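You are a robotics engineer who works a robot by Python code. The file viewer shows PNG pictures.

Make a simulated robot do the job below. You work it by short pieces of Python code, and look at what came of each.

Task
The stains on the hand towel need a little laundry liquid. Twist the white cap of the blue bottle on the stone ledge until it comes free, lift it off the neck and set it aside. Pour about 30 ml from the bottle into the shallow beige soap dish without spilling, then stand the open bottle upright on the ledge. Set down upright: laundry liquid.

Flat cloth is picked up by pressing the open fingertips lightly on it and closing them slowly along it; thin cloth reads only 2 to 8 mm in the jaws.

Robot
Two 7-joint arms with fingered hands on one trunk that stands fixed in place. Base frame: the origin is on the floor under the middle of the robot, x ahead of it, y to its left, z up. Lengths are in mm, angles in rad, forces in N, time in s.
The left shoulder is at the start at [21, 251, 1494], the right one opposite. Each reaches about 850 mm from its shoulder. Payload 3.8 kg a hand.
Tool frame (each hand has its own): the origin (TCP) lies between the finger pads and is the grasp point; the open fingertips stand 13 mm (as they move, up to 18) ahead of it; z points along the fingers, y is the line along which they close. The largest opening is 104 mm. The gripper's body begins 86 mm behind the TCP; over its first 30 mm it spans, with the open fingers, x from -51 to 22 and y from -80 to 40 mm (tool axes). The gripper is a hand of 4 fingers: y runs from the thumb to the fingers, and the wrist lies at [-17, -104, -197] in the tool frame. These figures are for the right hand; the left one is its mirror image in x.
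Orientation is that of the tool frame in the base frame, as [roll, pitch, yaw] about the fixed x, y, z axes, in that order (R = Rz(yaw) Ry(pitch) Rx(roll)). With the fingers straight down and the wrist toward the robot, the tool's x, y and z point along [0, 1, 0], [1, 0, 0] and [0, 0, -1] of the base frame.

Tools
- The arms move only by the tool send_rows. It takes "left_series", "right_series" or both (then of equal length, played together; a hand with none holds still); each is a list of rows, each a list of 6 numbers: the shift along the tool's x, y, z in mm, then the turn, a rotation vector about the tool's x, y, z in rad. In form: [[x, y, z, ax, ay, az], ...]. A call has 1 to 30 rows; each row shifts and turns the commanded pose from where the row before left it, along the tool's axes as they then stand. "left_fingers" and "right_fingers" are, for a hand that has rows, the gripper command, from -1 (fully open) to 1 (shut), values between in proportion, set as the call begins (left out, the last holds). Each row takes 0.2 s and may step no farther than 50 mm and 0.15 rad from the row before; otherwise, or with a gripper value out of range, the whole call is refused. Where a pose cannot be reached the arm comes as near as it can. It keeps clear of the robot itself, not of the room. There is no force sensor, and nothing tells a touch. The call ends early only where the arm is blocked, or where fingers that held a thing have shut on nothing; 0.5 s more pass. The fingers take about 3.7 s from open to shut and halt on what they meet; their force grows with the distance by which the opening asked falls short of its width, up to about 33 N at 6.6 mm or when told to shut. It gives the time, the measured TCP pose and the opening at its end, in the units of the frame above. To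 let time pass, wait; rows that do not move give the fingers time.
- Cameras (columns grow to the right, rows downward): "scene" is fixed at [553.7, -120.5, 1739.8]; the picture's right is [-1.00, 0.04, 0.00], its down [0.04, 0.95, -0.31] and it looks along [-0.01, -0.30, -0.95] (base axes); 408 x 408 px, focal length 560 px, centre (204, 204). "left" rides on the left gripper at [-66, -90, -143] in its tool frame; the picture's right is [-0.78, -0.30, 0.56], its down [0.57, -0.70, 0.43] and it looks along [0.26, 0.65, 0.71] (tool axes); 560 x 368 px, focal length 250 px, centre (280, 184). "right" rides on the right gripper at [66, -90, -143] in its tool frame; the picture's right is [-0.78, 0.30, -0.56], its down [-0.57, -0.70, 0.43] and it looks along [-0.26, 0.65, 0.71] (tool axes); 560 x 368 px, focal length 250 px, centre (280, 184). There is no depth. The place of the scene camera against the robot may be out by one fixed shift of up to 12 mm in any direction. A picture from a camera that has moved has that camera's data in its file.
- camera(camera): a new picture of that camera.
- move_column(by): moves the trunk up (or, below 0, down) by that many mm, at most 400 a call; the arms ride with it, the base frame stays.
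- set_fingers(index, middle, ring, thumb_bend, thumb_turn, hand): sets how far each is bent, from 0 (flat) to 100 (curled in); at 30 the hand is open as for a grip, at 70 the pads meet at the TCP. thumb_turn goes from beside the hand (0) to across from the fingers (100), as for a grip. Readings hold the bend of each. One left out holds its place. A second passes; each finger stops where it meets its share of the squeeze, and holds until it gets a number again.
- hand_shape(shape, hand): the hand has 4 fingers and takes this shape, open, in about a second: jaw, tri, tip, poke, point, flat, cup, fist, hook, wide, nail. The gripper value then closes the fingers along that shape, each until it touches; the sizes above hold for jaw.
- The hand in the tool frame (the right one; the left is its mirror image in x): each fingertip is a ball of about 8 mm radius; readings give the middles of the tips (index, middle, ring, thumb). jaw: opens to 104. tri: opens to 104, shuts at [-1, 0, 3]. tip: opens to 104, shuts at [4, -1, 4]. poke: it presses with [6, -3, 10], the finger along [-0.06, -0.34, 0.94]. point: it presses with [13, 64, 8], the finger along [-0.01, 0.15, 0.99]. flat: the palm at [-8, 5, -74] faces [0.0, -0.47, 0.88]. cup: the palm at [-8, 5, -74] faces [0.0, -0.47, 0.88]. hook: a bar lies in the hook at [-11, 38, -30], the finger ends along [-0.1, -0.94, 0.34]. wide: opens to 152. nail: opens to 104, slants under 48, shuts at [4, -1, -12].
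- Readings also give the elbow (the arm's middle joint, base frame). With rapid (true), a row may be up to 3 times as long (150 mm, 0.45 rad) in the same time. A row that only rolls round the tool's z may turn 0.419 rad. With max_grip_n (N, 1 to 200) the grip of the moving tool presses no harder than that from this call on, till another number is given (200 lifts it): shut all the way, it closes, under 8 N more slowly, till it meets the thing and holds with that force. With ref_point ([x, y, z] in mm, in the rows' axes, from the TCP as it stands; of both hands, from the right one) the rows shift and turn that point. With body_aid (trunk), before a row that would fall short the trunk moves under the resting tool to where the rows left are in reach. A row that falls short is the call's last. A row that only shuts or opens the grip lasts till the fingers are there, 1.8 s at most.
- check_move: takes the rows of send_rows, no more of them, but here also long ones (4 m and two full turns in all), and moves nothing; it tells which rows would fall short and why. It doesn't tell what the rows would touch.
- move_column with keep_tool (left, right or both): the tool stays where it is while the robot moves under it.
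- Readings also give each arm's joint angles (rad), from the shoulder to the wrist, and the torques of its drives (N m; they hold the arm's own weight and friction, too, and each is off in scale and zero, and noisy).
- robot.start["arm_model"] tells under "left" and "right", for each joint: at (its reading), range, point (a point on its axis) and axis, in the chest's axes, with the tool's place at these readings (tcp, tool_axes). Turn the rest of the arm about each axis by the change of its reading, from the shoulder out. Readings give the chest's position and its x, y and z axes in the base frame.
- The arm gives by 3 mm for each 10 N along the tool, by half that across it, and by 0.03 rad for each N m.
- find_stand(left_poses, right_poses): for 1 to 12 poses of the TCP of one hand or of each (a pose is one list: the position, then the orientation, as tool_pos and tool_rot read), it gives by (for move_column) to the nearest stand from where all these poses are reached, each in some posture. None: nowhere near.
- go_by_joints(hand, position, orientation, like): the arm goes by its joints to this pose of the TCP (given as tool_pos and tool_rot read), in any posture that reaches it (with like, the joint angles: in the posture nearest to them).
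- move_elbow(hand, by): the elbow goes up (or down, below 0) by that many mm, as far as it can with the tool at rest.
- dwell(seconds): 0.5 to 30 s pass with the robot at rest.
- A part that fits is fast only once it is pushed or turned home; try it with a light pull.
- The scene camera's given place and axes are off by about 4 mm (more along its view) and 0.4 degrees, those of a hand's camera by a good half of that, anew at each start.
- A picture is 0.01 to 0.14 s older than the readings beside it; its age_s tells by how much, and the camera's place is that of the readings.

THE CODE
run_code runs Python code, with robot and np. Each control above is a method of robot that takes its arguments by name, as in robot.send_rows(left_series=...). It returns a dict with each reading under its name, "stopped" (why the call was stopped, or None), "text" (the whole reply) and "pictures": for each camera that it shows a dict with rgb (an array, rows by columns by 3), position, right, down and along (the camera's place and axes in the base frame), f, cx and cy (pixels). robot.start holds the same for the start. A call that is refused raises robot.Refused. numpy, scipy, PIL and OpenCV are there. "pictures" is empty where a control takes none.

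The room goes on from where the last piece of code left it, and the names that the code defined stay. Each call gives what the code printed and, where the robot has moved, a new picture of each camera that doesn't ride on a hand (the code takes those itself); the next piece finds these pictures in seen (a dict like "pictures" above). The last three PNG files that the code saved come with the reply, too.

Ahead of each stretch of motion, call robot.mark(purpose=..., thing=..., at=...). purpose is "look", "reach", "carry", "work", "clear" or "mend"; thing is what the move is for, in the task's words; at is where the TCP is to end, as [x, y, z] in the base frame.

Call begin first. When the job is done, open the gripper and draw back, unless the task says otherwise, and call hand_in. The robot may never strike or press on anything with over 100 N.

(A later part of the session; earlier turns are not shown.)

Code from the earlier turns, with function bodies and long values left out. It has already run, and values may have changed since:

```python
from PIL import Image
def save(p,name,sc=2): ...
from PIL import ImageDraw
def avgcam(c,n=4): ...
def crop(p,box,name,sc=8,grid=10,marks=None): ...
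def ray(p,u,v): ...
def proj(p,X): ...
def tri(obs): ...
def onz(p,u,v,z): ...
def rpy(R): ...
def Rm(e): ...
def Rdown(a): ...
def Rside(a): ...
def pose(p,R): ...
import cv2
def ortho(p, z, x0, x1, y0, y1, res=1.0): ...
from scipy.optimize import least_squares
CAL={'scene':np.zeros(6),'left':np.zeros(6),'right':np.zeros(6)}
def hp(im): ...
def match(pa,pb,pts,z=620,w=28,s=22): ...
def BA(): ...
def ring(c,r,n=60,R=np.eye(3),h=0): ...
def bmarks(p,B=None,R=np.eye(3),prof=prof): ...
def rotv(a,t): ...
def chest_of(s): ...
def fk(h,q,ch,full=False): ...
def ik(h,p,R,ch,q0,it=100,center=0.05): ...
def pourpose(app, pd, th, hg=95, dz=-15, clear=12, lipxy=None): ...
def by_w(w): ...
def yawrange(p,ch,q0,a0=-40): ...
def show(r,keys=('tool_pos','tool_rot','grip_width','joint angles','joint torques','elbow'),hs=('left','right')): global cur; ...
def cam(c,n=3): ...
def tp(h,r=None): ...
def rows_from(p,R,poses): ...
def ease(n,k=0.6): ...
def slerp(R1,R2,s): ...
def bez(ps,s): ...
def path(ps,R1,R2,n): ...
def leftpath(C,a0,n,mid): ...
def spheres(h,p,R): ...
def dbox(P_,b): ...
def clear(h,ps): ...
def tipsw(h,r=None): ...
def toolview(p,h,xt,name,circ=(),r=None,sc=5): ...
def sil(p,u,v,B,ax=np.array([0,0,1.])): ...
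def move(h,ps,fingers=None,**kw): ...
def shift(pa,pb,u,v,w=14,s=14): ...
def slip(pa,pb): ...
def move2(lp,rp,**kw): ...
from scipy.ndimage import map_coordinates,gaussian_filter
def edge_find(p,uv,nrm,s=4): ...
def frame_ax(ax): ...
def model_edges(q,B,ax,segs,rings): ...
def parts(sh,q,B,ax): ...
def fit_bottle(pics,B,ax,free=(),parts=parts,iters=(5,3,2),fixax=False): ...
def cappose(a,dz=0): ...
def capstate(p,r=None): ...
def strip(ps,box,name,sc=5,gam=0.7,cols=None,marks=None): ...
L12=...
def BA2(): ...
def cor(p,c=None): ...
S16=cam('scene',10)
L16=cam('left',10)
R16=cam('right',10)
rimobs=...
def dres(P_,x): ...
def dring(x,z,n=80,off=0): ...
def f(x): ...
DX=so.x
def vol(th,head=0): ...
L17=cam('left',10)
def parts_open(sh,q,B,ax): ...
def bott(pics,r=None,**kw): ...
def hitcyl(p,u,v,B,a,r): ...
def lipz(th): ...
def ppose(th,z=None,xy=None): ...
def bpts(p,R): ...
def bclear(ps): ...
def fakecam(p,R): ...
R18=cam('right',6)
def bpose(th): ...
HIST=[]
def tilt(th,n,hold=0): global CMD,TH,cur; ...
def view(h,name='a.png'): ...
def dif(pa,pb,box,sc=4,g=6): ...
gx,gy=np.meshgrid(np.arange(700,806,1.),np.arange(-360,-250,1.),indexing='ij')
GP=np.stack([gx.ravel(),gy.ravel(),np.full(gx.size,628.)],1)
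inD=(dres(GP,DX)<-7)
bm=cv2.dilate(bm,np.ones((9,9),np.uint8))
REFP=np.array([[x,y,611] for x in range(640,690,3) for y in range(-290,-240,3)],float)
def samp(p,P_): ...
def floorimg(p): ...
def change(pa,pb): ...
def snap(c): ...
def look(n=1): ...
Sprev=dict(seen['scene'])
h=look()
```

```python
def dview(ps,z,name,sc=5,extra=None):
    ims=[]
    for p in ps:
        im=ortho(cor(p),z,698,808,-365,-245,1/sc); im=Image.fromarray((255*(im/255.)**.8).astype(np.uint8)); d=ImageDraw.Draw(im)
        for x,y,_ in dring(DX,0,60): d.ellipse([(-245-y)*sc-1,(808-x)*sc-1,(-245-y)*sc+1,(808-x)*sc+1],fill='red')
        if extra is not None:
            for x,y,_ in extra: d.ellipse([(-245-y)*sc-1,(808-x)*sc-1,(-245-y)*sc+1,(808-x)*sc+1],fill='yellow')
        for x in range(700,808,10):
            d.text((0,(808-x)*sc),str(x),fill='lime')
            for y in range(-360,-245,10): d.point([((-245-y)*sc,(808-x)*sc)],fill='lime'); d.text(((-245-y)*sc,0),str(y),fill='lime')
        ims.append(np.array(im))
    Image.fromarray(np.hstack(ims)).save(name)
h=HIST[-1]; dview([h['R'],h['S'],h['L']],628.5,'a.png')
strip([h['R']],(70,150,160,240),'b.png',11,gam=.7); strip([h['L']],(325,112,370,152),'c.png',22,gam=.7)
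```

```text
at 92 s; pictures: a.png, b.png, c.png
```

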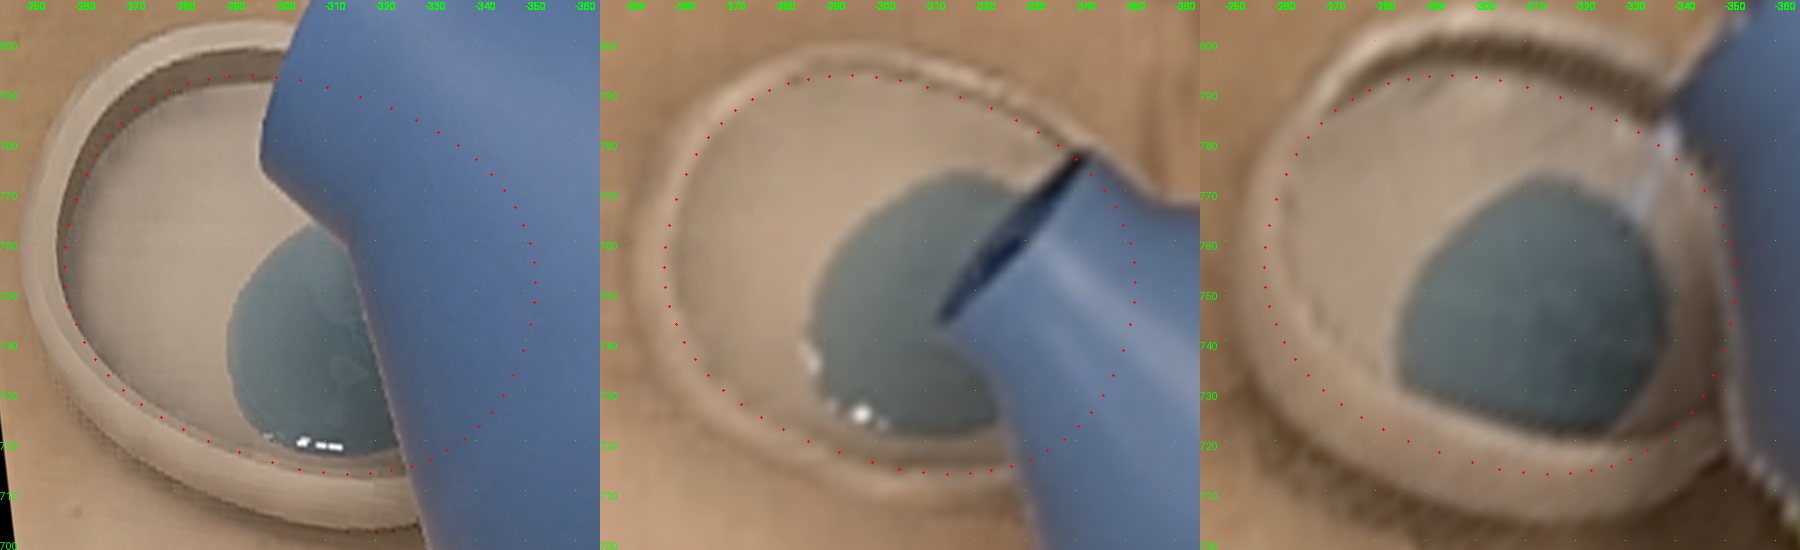

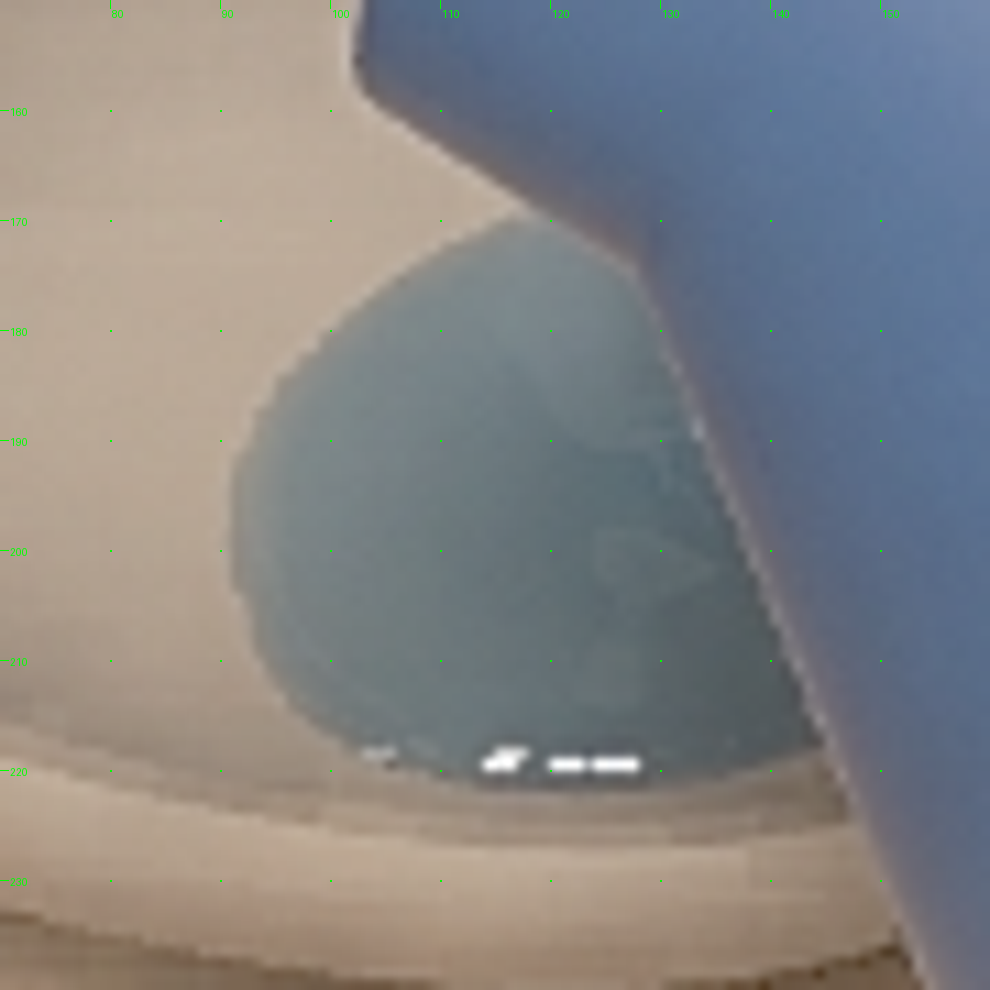

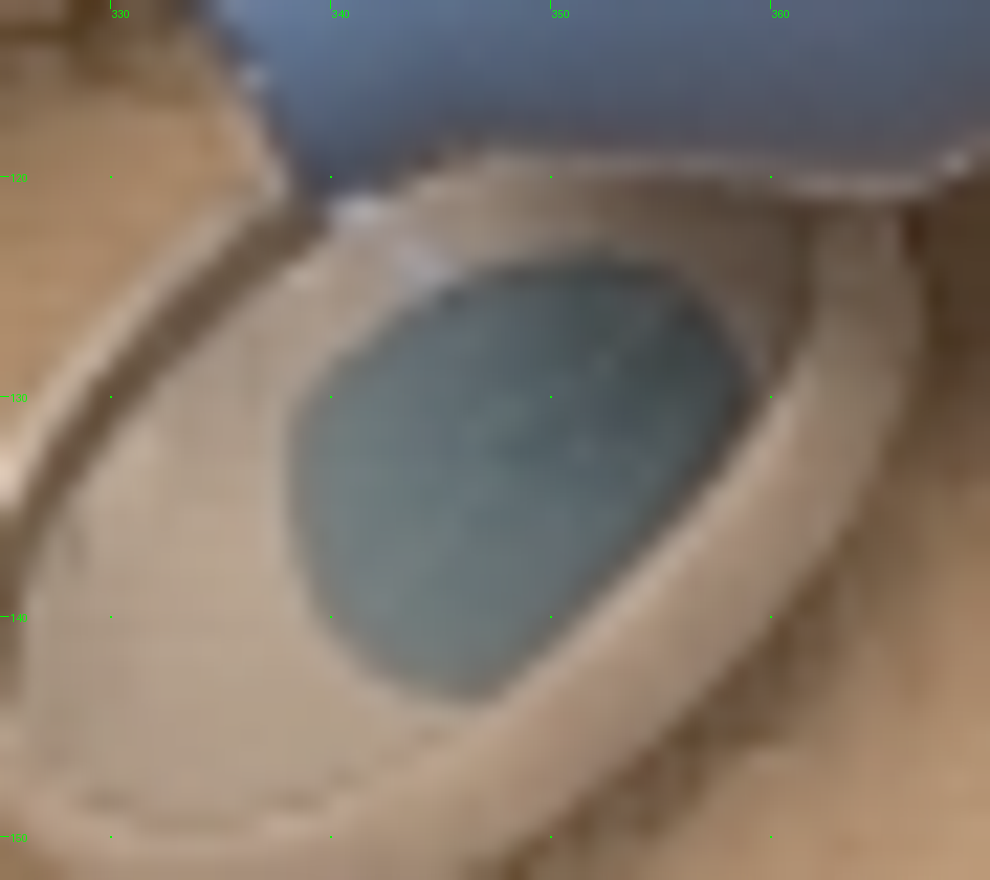

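```python
h=look(); view(h); dview([h['R'],h['S'],h['L']],628.5,'b.png')
```

```text
times [None, None, None] slip [(-0.74, 1.86), (0.48, 1.57), (0.79, 0.15), (1.29, 0.65)]
at 96 s; pictures: a.png, b.png
```

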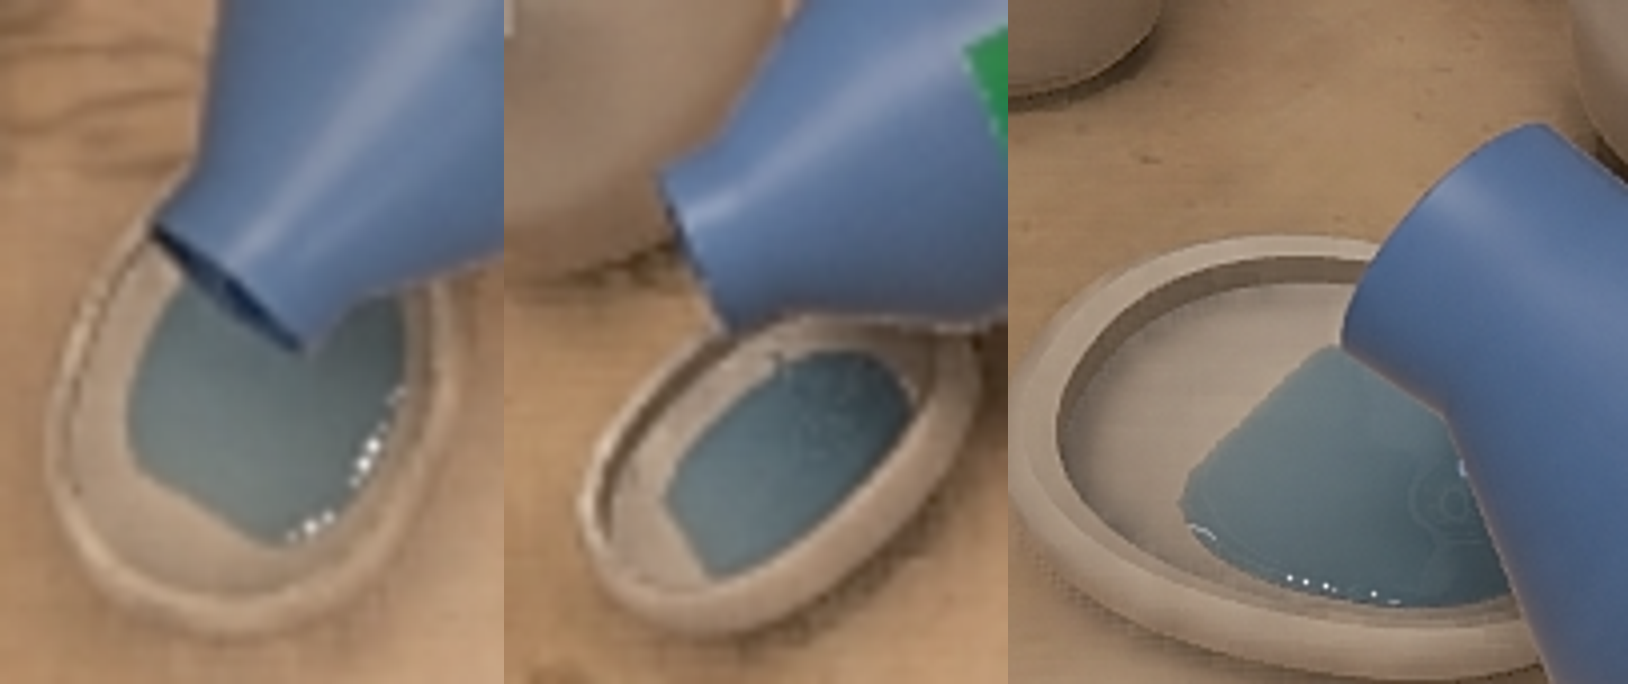

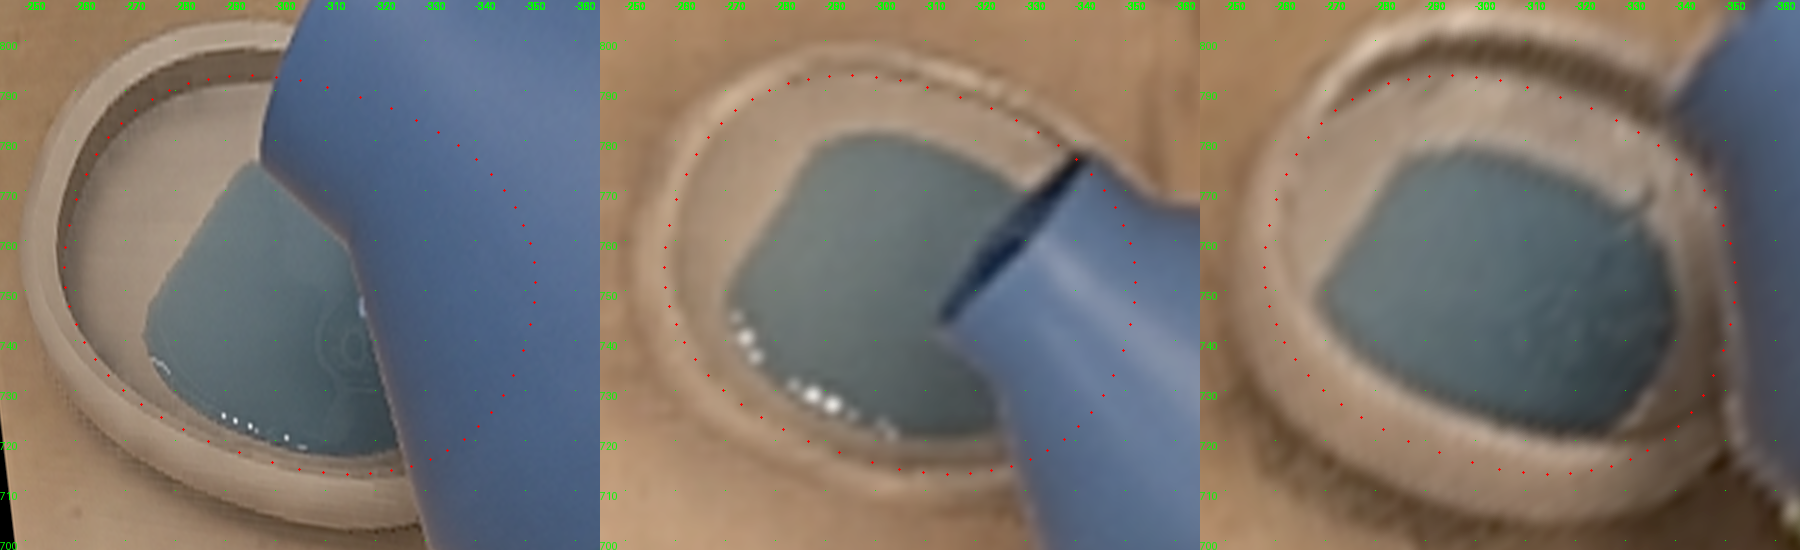

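```python
def blue(p):
    f=gaussian_filter(p['rgb'].astype(float),(.7,.7,0)); return (f[...,2]-f[...,0])/(f[...,2]+f[...,0]+1),(f[...,2]-f[...,1])/(f[...,2]+f[...,1]+1)
def liq_edges(p,z=620,n=120):
    q=cor(p); c=proj(q,[DX[0]+1,DX[1]+12,z])[0]; E=proj(q,dring(DX,z,n,off=12)); br,bg=blue(p); red=gaussian_filter(p['rgb'][...,0].astype(float),.4); out=[]
    g=lambda A,Q,o=1: map_coordinates(A,[Q[:,1]-.5,Q[:,0]-.5],order=o,mode='nearest')
    from scipy.ndimage import spline_filter
    rs=spline_filter(red,3)
    for e in E:
        Ln=np.linalg.norm(e-c); d=(e-c)/Ln; t=np.arange(0,Ln+4,.1); Q=c+t[:,None]*d
        b=g(br,Q); k=np.argmax(b<-0.055)
        if k<25 or g(bg,Q[:k+25]).max()>0.09: continue
        r=map_coordinates(rs,[Q[:,1]-.5,Q[:,0]-.5],order=3,prefilter=False); gr=np.gradient(r); j=k-18+np.argmax(gr[k-18:k+18]); out.append(Q[j])
    return np.array(out)
def band_edges(p,n=120):
    q=cor(p); c=proj(q,[*DX[:2],DX[7]])[0]; T=dring(DX,DX[5],n);Bm=dring(DX,DX[7],n); lum=gaussian_filter(p['rgb'].astype(float).mean(2),.4); br,bg=blue(p); top=[];bot=[]
    from scipy.ndimage import spline_filter
    rs=spline_filter(lum,3); uvT,uvB=proj(q,T),proj(q,Bm); tg=np.roll(uvB,-1,0)-np.roll(uvB,1,0)
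    for a,b,t_ in zip(uvT,uvB,tg):
        d=np.array([-t_[1],t_[0]])/np.linalg.norm(t_); d*=np.sign(d@(b-c)); w=(a-b)@d
        if w<1.7: continue
        t=np.arange(-2.6,w+2.6,.1); Q=b+t[:,None]*d
        if map_coordinates(br,[Q[:,1]-.5,Q[:,0]-.5],order=1)[20:].max()>-0.07: continue
        gr=np.gradient(map_coordinates(rs,[Q[:,1]-.5,Q[:,0]-.5],order=3,prefilter=False)); i,j=gr.argmin(),gr.argmax()
        if 0<i<j<len(t)-1: bot.append(Q[i]);top.append(Q[j])
    return np.array(top),np.array(bot)
h=HIST[-1]
mk={k:np.vstack([liq_edges(h[k])]+([] if k=='S' else list(band_edges(h[k])))) for k in 'RSL'}
strip([h['R']],(20,125,160,245),'a.png',8,marks=[mk['R']]);strip([h['S']],(70,255,126,312),'b.png',14,marks=[mk['S']]);strip([h['L']],(320,110,370,156),'c.png',18,marks=[mk['L']])
```

```text
at 96 s; pictures: a.png, b.png, c.png
```

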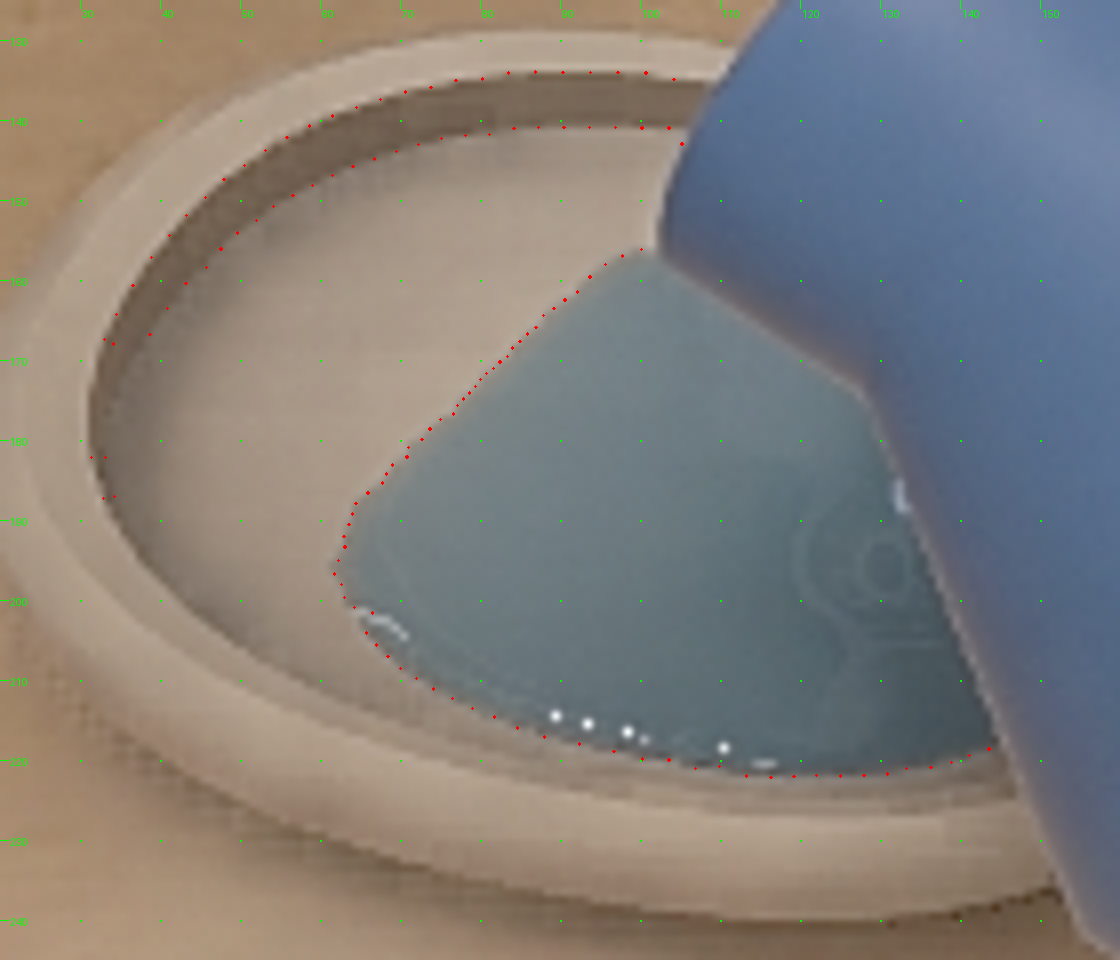

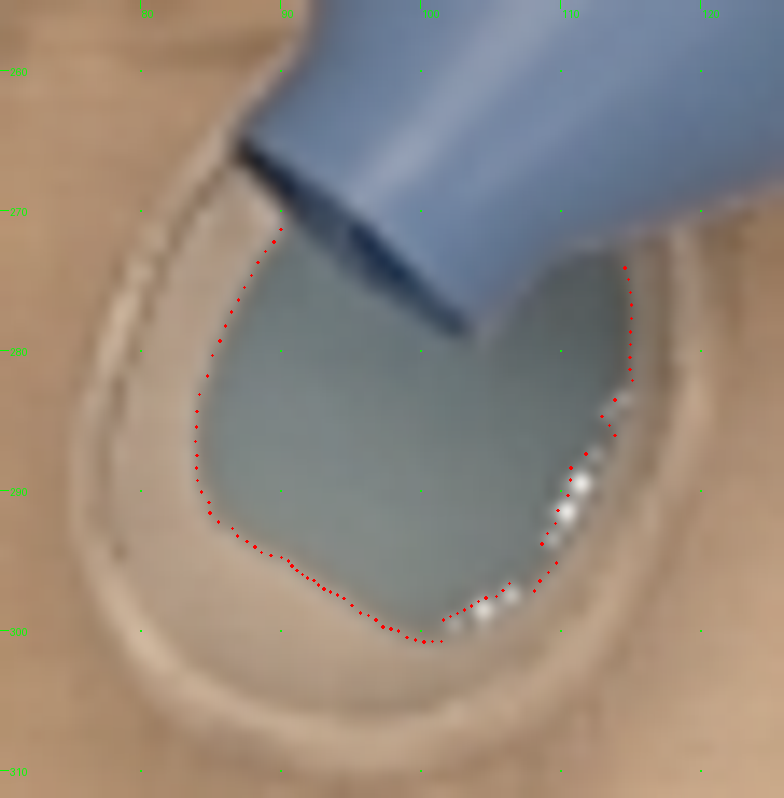

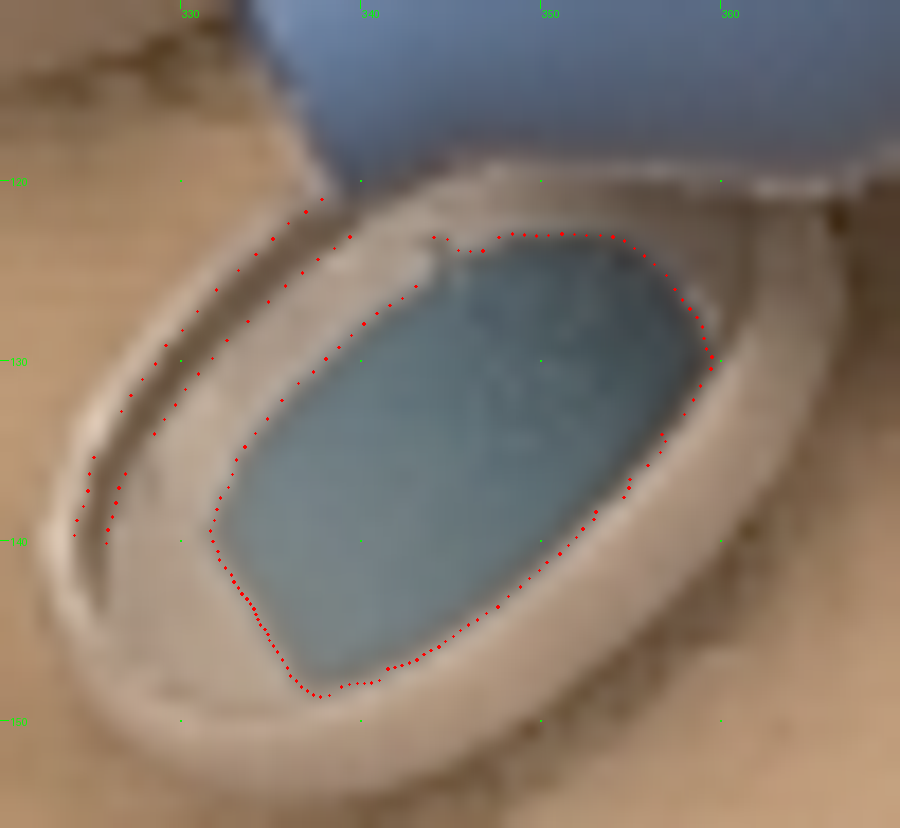

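```python
hA=HIST[-1]; Rnow=hA['R']
cand=[(775,-225),(730,-195),(640,-160),(660,-580),(635,-550),(720,-450),(670,-450),(800,-160),(740,-550),(600,-290),(590,-400),(720,-400),(800,-500),(780,-420),(830,-560),(790,-660),(850,-620),(570,-280),(780,-200),(830,-190)]
VP={'L':L17,'R':Rnow,'R18':R18,'L12':L12,'L16':L16,'R16':R16,'R73':HIST[3]['R']}
LM={}
for k,p in VP.items():
    ms=[m for m in match(S16,p,cand,z=611,w=20,s=8) if m[1]>0.85]; LM[k]=(np.array([onz(cor(S16),*m[2],611) for m in ms]).reshape(-1,3),np.array([m[3] for m in ms]).reshape(-1,2)); print(k,[(m[0],m[4]) for m in ms])
BE={k:band_edges(p) for k,p in VP.items()}; print({k:len(v[0]) for k,v in BE.items()})
def onzs(q,uv,z):
    d=q['along']+np.outer((uv[:,0]-q['cx'])/q['f'],q['right'])+np.outer((uv[:,1]-q['cy'])/q['f'],q['down']); return q['position']+d*((z-q['position'][2])/d[:,2])[:,None]
Srim=np.array(rimobs[0][1]); Rnear=np.array([(33,187),(40,197),(50,206),(60,212),(70,216.4),(80,220),(90,222.9),(100,224.9),(110,226.1),(120,226.8),(130,226.5),(140,225.5)])
Lnear=np.array([(340,147.9),(345,145.5),(350,141.6),(355,136.7),(358,133)])
keys=list(VP)
def fj(x):
    D=x[9:].reshape(-1,6); r=[(D/[1,1,1,.003,.003,.003]).ravel(),[x[8]/1.0]]; xb=x[:8].copy(); xb[2:4]+=x[8]
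    r.append(dres(onzs(cor(S16),Srim,x[5]-2),x)/0.8)
    for k,d in zip(keys,D):
        q=cor(VP[k],CAL[VP[k]['name']]+d); s=.35 if k in('R','R18','R73') else .8
        if len(LM[k][0]): r.append(((proj(q,LM[k][0])-LM[k][1])/.3).ravel())
        r+=[dres(onzs(q,BE[k][0],x[5]),x)/s,dres(onzs(q,BE[k][1],x[7]),xb)/s]
        if k=='R': r.append(dres(onzs(q,Rnear,x[5]),x)/.5)
    return np.concatenate(r)
so=least_squares(fj,np.concatenate([DX,[0],np.zeros(6*len(keys))]),x_scale='jac',loss='soft_l1'); print(so.x[:9],so.cost,len(so.fun)); DD=dict(zip(keys,so.x[9:].reshape(-1,6))); print(DD)
DX=so.x[:8].copy()
def prep(h):
    h['L'].update({k:L17[k] for k in('position','right','down','along')}); h['L']['d']=DD['L']
    h['R'].update({k:Rnow[k] for k in('position','right','down','along')}); h['R']['d']=DD['R']
prep(hA)
import matplotlib; matplotlib.use('Agg'); import matplotlib.pyplot as plt
def outl(h,zs,name):
    E={k:liq_edges(h[k]) for k in 'RSL'}; fig,ax=plt.subplots(1,len(zs),figsize=(6*len(zs),6))
    for a_,z in zip(ax,zs):
        rg=dring(DX,0); a_.plot(rg[:,1],rg[:,0],'k-')
        for k,c in zip('RSL','rgb'): Q=onzs(cor(h[k]),E[k],z); a_.plot(Q[:,1],Q[:,0],c+'.',ms=3)
        a_.set_title(str(z));a_.axis('equal');a_.invert_xaxis();a_.grid()
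    fig.tight_layout();fig.savefig(name,dpi=90);plt.close(fig)
outl(hA,(616,619,622),'a.png')
```

```text
L [((775, -225), (1.8, -1.2)), ((730, -195), (1.6, -1.3)), ((660, -580), (1.8, -2.5)), ((635, -550), (2.2, -2.5)), ((720, -450), (2.1, -1.9)), ((670, -450), (1.9, -2.2)), ((740, -550), (2.1, -2.1)), ((590, -400), (1.7, -2.3)), ((720, -400), (2.2, -1.8)), ((800, -500), (2.1, -1.9)), ((780, -420), (2.5, -2.0)), ((830, -560), (2.2, -1.9)), ((790, -660), (2.1, -2.4)), ((850, -620), (2.2, -2.1)), ((780, -200), (1.9, -1.3)), ((830, -190), (1.7, -1.2))]
R []
R18 []
L12 [((775, -225), (-0.1, 0.2)), ((730, -195), (0.2, 0.3)), ((800, -160), (0.2, 0.2)), ((780, -200), (0.2, 0.1)), ((830, -190), (0.3, 0.1))]
L16 [((775, -225), (1.8, -0.1)), ((730, -195), (1.9, -0.1)), ((720, -450), (2.1, -0.7)), ((670, -450), (2.1, -0.9)), ((800, -160), (2.2, 0.1)), ((590, -400), (2.0, -0.9)), ((720, -400), (1.3, -0.0)), ((800, -500), (1.4, 0.3)), ((780, -420), (2.2, -0.7)), ((780, -200), (2.0, 0.0)), ((830, -190), (2.2, 0.3))]
R16 [((720, -450), (-0.1, -0.1)), ((720, -400), (-0.1, 0.0)), ((800, -500), (-1.9, 2.2)), ((780, -420), (-0.3, -0.2))]
R73 []
{'L': 33, 'R': 28, 'R18': 31, 'L12': 47, 'L16': 45, 'R16': 31, 'R73': 27}
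[ 752.83  -305.184   47.321   37.881    1.215  636.536    2.277  626.462    1.137] 73.55300463809382 630
{'L': array([ 0.061,  1.038, -0.277, -0.001,  0.001,  0.001]), 'R': array([-3.037, -1.661,  2.897,  0.001,  0.001, -0.003]), 'R18': array([ 0.231, -0.514,  0.691,  0.002,  0.001,  0.001]), 'L12': array([-0.022,  0.155, -0.219, -0.001,  0.001, -0.   ]), 'L16': array([ 0.362,  0.56 , -0.062, -0.   ,  0.001,  0.001]), 'R16': array([-0.058,  0.131,  0.224,  0.001,  0.   ,  0.   ]), 'R73': array([ 0.077,  0.427,  0.229, -0.001,  0.   , -0.   ])}
Traceback (most recent call last):
  File "code65", line 29, in <module>
    import matplotlib; matplotlib.use('Agg'); import matplotlib.pyplot as plt
    ^^^^^^^^^^^^^^^^^
ModuleNotFoundError: No module named 'matplotlib'
at 96 s; pictures: none, as the robot has not moved
```

```python
def fj(x):
    D=x[9:].reshape(-1,6); r=[(D/[1,1,1,.003,.003,.003]).ravel(),[x[8]/1.0]]; xb=x[:8].copy(); xb[2:4]+=x[8]
    r.append(dres(onzs(cor(S16),Srim,x[5]-2),x)/0.8)
    for k,d in zip(keys,D):
        q=cor(VP[k],CAL[VP[k]['name']]+d); s=.35 if k in('R','R18','R73') else .8
        if len(LM[k][0]): r.append(((proj(q,LM[k][0])-LM[k][1])/.3).ravel())
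        r+=[dres(onzs(q,BE[k][0],x[5]),x)/s,dres(onzs(q,BE[k][1],x[7]),xb)/s]
    return np.concatenate(r)
so=least_squares(fj,np.concatenate([DX,[0],np.zeros(6*len(keys))]),x_scale='jac',loss='soft_l1'); print(so.x[:9],so.cost,len(so.fun)); DD=dict(zip(keys,so.x[9:].reshape(-1,6))); print(DD['R'],DD['L'])
DX=so.x[:8].copy(); prep(hA)
def outl(h,zs,name,sc=5,extra=None):
    E={k:liq_edges(h[k]) for k in 'RSL' if k in h}; ims=[]
    for z in zs:
        im=Image.new('RGB',(110*sc,100*sc),'white'); d=ImageDraw.Draw(im); d.text((5,5),str(z),fill='black')
        def pts(Q,c):
            for x,y,_ in Q: d.ellipse([(-250-y)*sc-1.2,(803-x)*sc-1.2,(-250-y)*sc+1.2,(803-x)*sc+1.2],fill=c)
        pts(dring(DX,0,200),'black')
        if extra is not None: pts(extra,'orange')
        for k,c in zip('RSL',('red','green','blue')):
            if k in E: pts(onzs(cor(h[k]),E[k],z),c)
        ims.append(np.array(im))
    Image.fromarray(np.hstack(ims)).save(name)
outl(hA,(614,617,620),'a.png')
```

```text
[ 752.972 -305.152   47.219   37.733    1.226  636.519    2.289  626.441    1.12 ] 61.57563776686346 618
[-0.199 -0.468  0.175  0.001 -0.     0.001] [ 0.084  1.037 -0.225 -0.001  0.001  0.001]
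at 96 s; pictures: a.png
```

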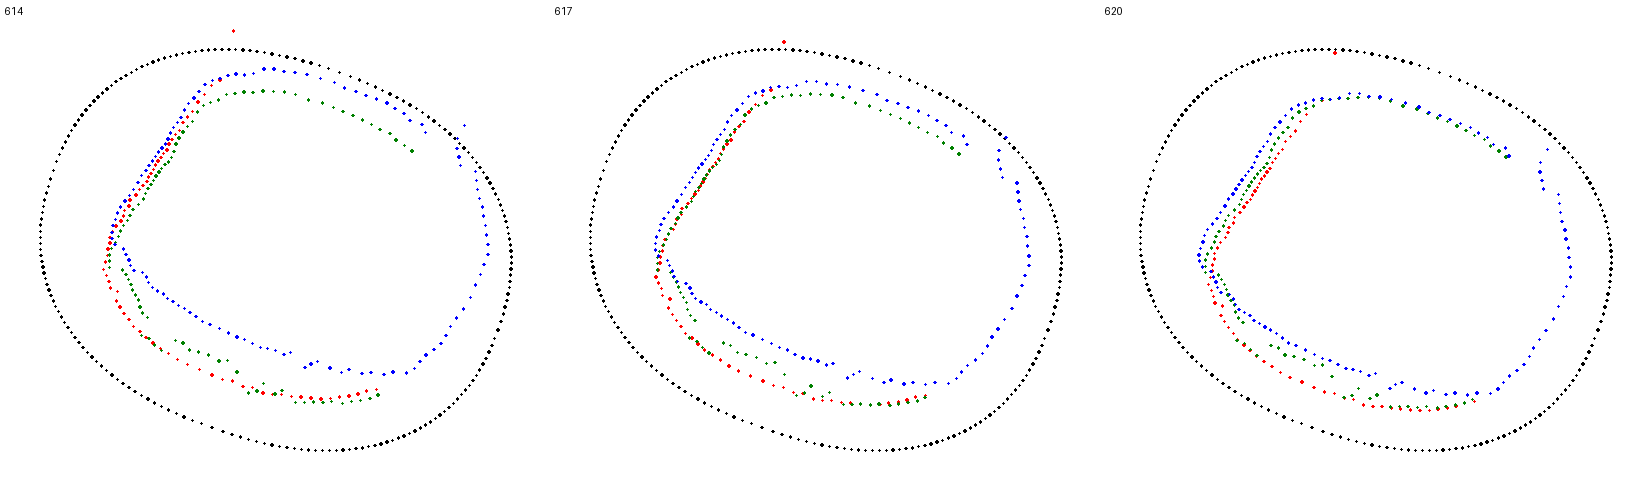

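```python
r=robot.dwell(seconds=1.0); cur=r; print(r['t'])
h=look(); prep(h); view(h); outl(h,(618,620,622),'b.png')
```

```text
100.0
  times [None, None, None] slip [(-1.2, 1.4), (0.08, 1.78), (0.77, 0.1), (1.32, 0.62)]
at 102 s; pictures: scene, a.png, b.png
```

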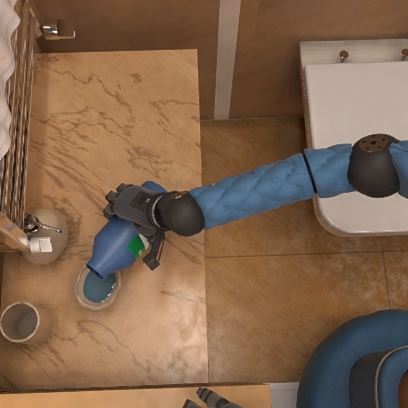

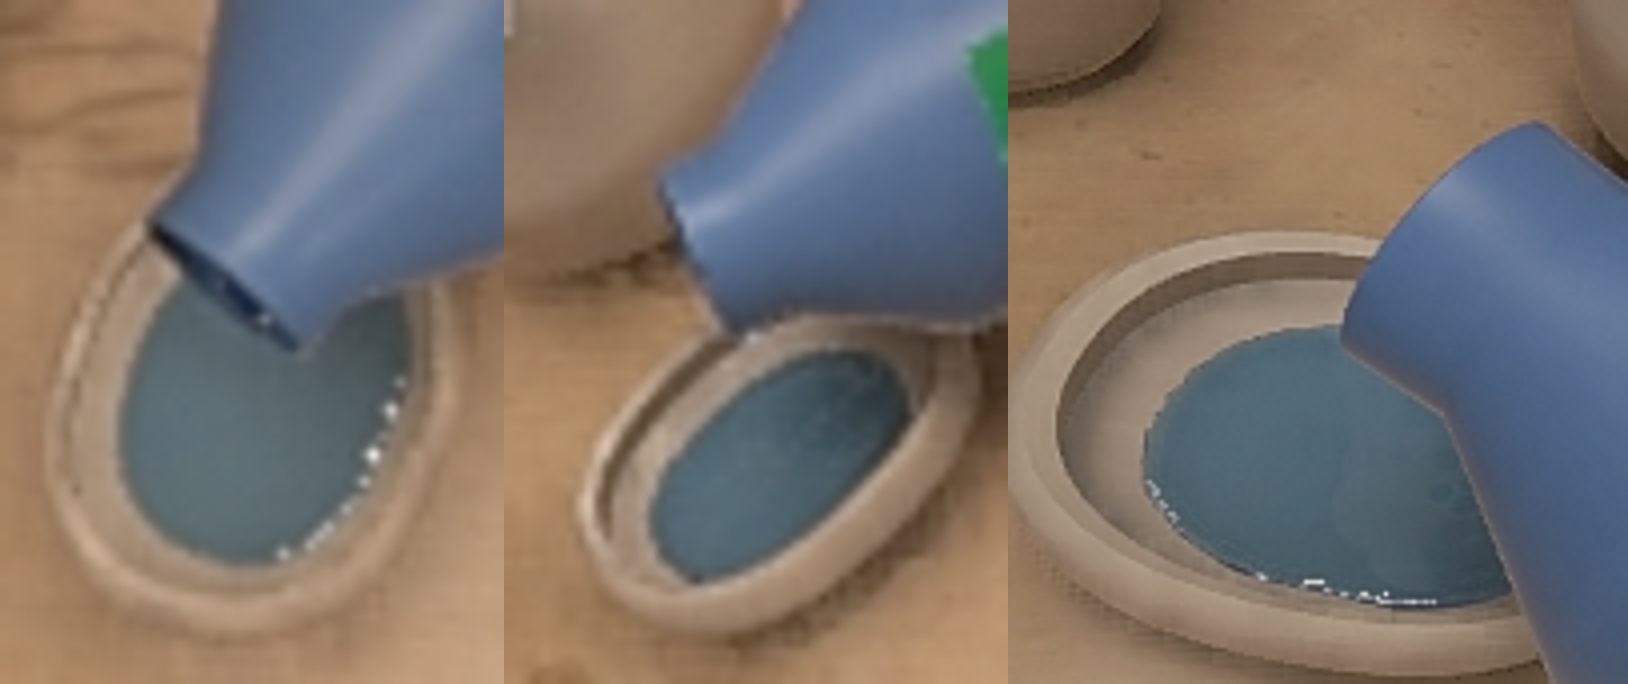

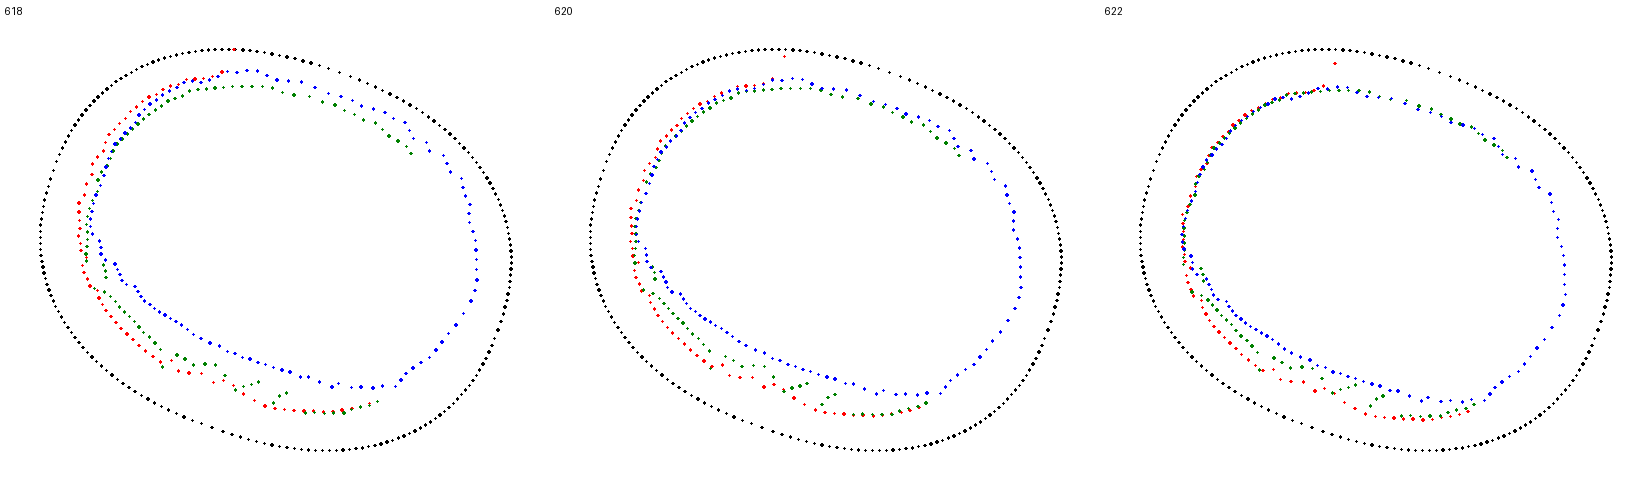

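```python
def align(pa,pb,box,maskfun=None):
    x0,y0,x1,y1=box; A=np.log(pa['rgb'].astype(np.float32).mean(2)+5);B=np.log(pb['rgb'].astype(np.float32).mean(2)+5)
    ok=(blue(pa)[0]<-0.08)&(blue(pb)[0]<-0.08); ok=cv2.erode(ok.astype(np.uint8),np.ones((7,7),np.uint8))>0
    yy,xx=np.nonzero(ok[y0:y1,x0:x1]);yy+=y0;xx+=x0
    A=gaussian_filter(A,.8)-gaussian_filter(A,2);B=gaussian_filter(B,.8)-gaussian_filter(B,2)
    from scipy.ndimage import spline_filter
    Bs=spline_filter(B,3)
    so=least_squares(lambda s:(map_coordinates(Bs,[yy+s[1],xx+s[0]],order=3,prefilter=False)-A[yy,xx]),[0.01,0.01],loss='soft_l1',f_scale=.01); return so.x
L_ref=hA['L'];S_ref=hA['S']
def prep(h,moved=False):
    h['L'].update({k:L17[k] for k in('position','right','down','along')}); h['L']['d']=DD['L']
    s=align(L17,h['L'],(290,120,420,200)); h['L']['cx']=280+s[0];h['L']['cy']=184+s[1]
    if not moved:
        h['R'].update({k:Rnow[k] for k in('position','right','down','along')}); h['R']['d']=DD['R']
        s2=align(Rnow,h['R'],(15,120,110,240)); h['R']['cx']=280+s2[0];h['R']['cy']=184+s2[1]; return s,s2
    return s
for h in HIST[-5:]: print(prep(h))
h0=HIST[-4]
def blob_edges(p,c,rmax,n=60):
    from scipy.ndimage import spline_filter
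    br,bg=blue(p); rs=spline_filter(gaussian_filter(p['rgb'][...,0].astype(float),.4),3); out=[]; mx=cv2.dilate(p['rgb'][...,2],np.ones((3,3),np.uint8))
    for a in np.linspace(0,2*np.pi,n,endpoint=False):
        t=np.arange(rmax*.35,rmax,.1);Q=np.array(c)+t[:,None]*[np.cos(a),np.sin(a)]
        gr=np.gradient(map_coordinates(rs,[Q[:,1]-.5,Q[:,0]-.5],order=3,prefilter=False)); j=gr.argmax()
        if j in(0,len(t)-1) or gr[j]<1.2 or map_coordinates(bg,[Q[max(0,j-15):,1]-.5,Q[max(0,j-15):,0]-.5],order=1).max()>.04 or mx[int(Q[j,1]),int(Q[j,0])]>135: continue
        out.append(Q[j])
    return np.array(out)
cR=proj(cor(h0['R']),[743,-318,619])[0]
eR=blob_edges(h0['R'],cR,17);eS=blob_edges(h0['S'],(103.3,278.3),9);eS2=blob_edges(Sprev,(103.3,278.3),10)
def circ(Q):
    A=np.c_[2*Q[:,:2],np.ones(len(Q))];s=np.linalg.lstsq(A,(Q[:,:2]**2).sum(1),rcond=None)[0];return np.array([*s[:2],np.sqrt(s[2]+s[:2]@s[:2])])
for z in (615,617,619,621): print(z,circ(onzs(cor(h0['R']),eR,z)),circ(onzs(cor(h0['S']),eS,z)),circ(onzs(cor(Sprev),eS2,z)))
strip([h0['R']],(110,175,150,215),'a.png',14,marks=[eR]);strip([h0['S'],Sprev],(92,266,116,290),'b.png',20,marks=[eS,eS2])
outl(HIST[-3],(617,619,621),'c.png')
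```

```text
(array([ 0.168, -0.108]), array([1.41 , 2.008]))
(array([ 0.114, -0.172]), array([ 0.027, -0.1  ]))
(array([ 0.16, -0.09]), array([-0.031, -0.036]))
(array([ 0.162, -0.094]), array([-0.,  0.]))
(array([ 0.164, -0.091]), array([-0.008, -0.005]))
615 [ 747.614 -318.521    9.931] [ 745.769 -318.067   11.638] [ 745.686 -318.704   14.499]
617 [ 746.601 -318.427    9.841] [ 745.425 -317.709   11.618] [ 745.343 -318.345   14.474]
619 [ 745.589 -318.333    9.752] [ 745.082 -317.351   11.597] [ 744.999 -317.986   14.448]
621 [ 744.576 -318.24     9.663] [ 744.738 -316.993   11.576] [ 744.656 -317.627   14.422]
Traceback (most recent call last):
  File "code68", line 35, in <module>
    outl(HIST[-3],(617,619,621),'c.png')
    ~~~~^^^^^^^^^^^^^^^^^^^^^^^^^^^^^^^^
  File "code66", line 21, in outl
    if k in E: pts(onzs(cor(h[k]),E[k],z),c)
                   ~~~~^^^^^^^^^^^^^^^^^^
  File "code65", line 10, in onzs
    d=q['along']+np.outer((uv[:,0]-q['cx'])/q['f'],q['right'])+np.outer((uv[:,1]-q['cy'])/q['f'],q['down']); return q['position']+d*((z-q['position'][2])/d[:,2])[:,None]
                           ~~^^^^^
IndexError: too many indices for array: array is 1-dimensional, but 2 were indexed
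at 102 s; pictures: a.png, b.png
```

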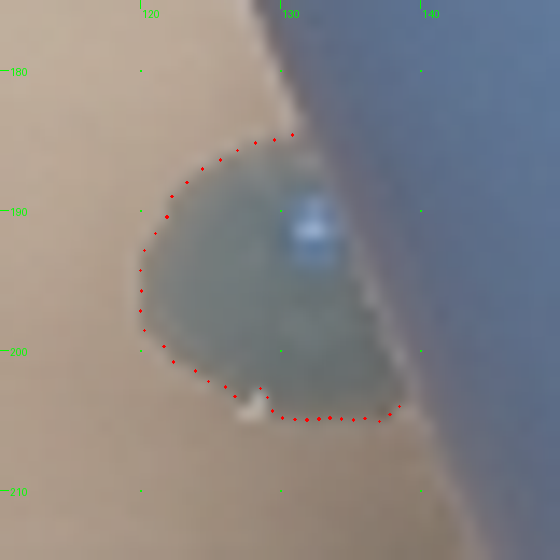

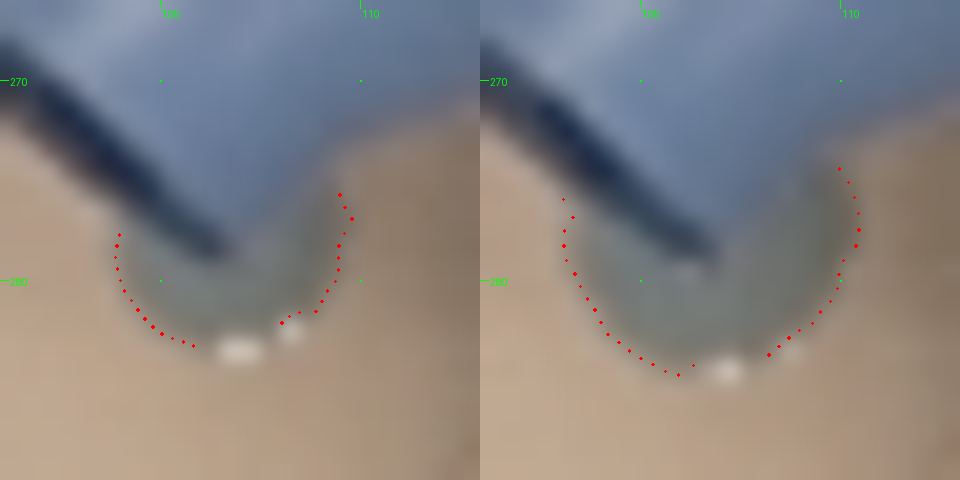

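```python
XB=DX.copy();XB[2:4]+=1.12
def fitR(p):
    p['d']=DD['R']; T,Bo=band_edges(p)
    def f(d):
        q=cor(p,CAL['right']+d); return np.concatenate([d/[1,1,1,.003,.003,.003],dres(onzs(q,T,DX[5]),DX)/.35,dres(onzs(q,Bo,DX[7]),XB)/.35])
    p['d']=least_squares(f,DD['R'],x_scale=[1,1,1,.003,.003,.003],loss='soft_l1').x
def good_edges(p,z=622):
    E=liq_edges(p,z); mx=cv2.dilate(p['rgb'][...,2],np.ones((5,5),np.uint8)); base=np.median(mx[E[:,1].astype(int),E[:,0].astype(int)])
    E=E[mx[E[:,1].astype(int),E[:,0].astype(int)]<base+28]
    q=cor(p);Q=onzs(q,E,z)[:,:2]-DX[:2]; v=DX[:2]-q['position'][:2]; cs=Q@v/np.linalg.norm(v)/np.linalg.norm(Q,axis=1); return E,cs
def fit_level(h,full=False,use='RSL'):
    G={k:good_edges(h[k]) for k in use}; Qs={k:cor(h[k]) for k in use}
    sel={k:G[k][0][G[k][1]>{'R':0.,'S':-2,'L':0.1}[k]] for k in use}
    def shape(x):
        s=LS.copy(); s[2:4]=x[1:3]
        if full: s[0],s[1],s[4],s[6]=x[3:7]
        return s
    f=lambda x: np.concatenate([dres(onzs(Qs[k],sel[k],x[0]),shape(x))/{'R':.25,'S':.35,'L':.45}[k] for k in use])
    so=least_squares(f,[622,39,30]+([LS[0],LS[1],LS[4],LS[6]] if full else []),loss='cauchy'); s=shape(so.x)
    A=cv2.contourArea(dring(s,0,300)[:,:2].astype(np.float32)); zn=None
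    if 'R' in use:
        N=G['R'][0][G['R'][1]<-.5]
        if len(N)>3: zn=round(float(least_squares(lambda z:dres(onzs(Qs['R'],N,z[0]),s)/.3,[620.],loss='cauchy').x[0]),2)
    return round(float(so.x[0]),2),s,round(A),zn,round(float(np.median(np.abs(so.fun))),2)
LS=DX.copy(); hB=HIST[-1]
print(fit_level(hB)); res=fit_level(hB,True); print(res); 
print(fit_level(hB,use='SL'),fit_level(hB,use='RS'))
def colour(h,k,pt=(760,-290),z=620):
    P_=np.array([[pt[0]+dx,pt[1]+dy,z] for dx in range(-4,5) for dy in range(-4,5)],float); ref=samp(h[k],REFP)[0].mean(0); return ((samp(h[k],P_)[0].mean(0)/ref)**2.2)
for k in 'RSL':
    for pt in ((760,-290),(742,-300)):
        print(k,pt,[ (colour(h,k,pt)/colour(HIST[-5],k,pt)).round(3) for h in HIST[-3:]])
strip([hB['R']],(40,140,150,232),'a.png',11,gam=.7)
```

```text
(622.03, array([ 752.972, -305.152,   38.291,   29.961,    1.226,  636.519,    2.289,  626.441]), 3778, 617.28, 0.84)
(622.5, array([ 752.247, -304.673,   38.071,   30.652,    1.198,  636.519,    2.243,  626.441]), 3818, 620.29, 0.63)
(621.83, array([ 752.972, -305.152,   38.109,   30.054,    1.226,  636.519,    2.289,  626.441]), 3772, None, 0.89) (622.15, array([ 752.972, -305.152,   38.27 ,   29.9  ,    1.226,  636.519,    2.289,  626.441]), 3769, 617.12, 0.88)
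R (760, -290) [array([0.993, 0.998, 1.003]), array([0.258, 0.487, 0.757]), array([0.134, 0.361, 0.695])]
R (742, -300) [array([0.256, 0.488, 0.752]), array([0.188, 0.418, 0.708]), array([0.162, 0.4  , 0.746])]
S (760, -290) [array([0.901, 0.94 , 1.   ]), array([0.279, 0.5  , 0.759]), array([0.162, 0.385, 0.7  ])]
S (742, -300) [array([0.277, 0.501, 0.768]), array([0.225, 0.455, 0.751]), array([0.165, 0.39 , 0.716])]
L (760, -290) [array([0.756, 0.845, 0.951]), array([0.238, 0.468, 0.775]), array([0.135, 0.367, 0.715])]
L (742, -300) [array([0.215, 0.44 , 0.711]), array([0.173, 0.402, 0.7  ]), array([0.118, 0.333, 0.659])]
at 102 s; pictures: a.png
```

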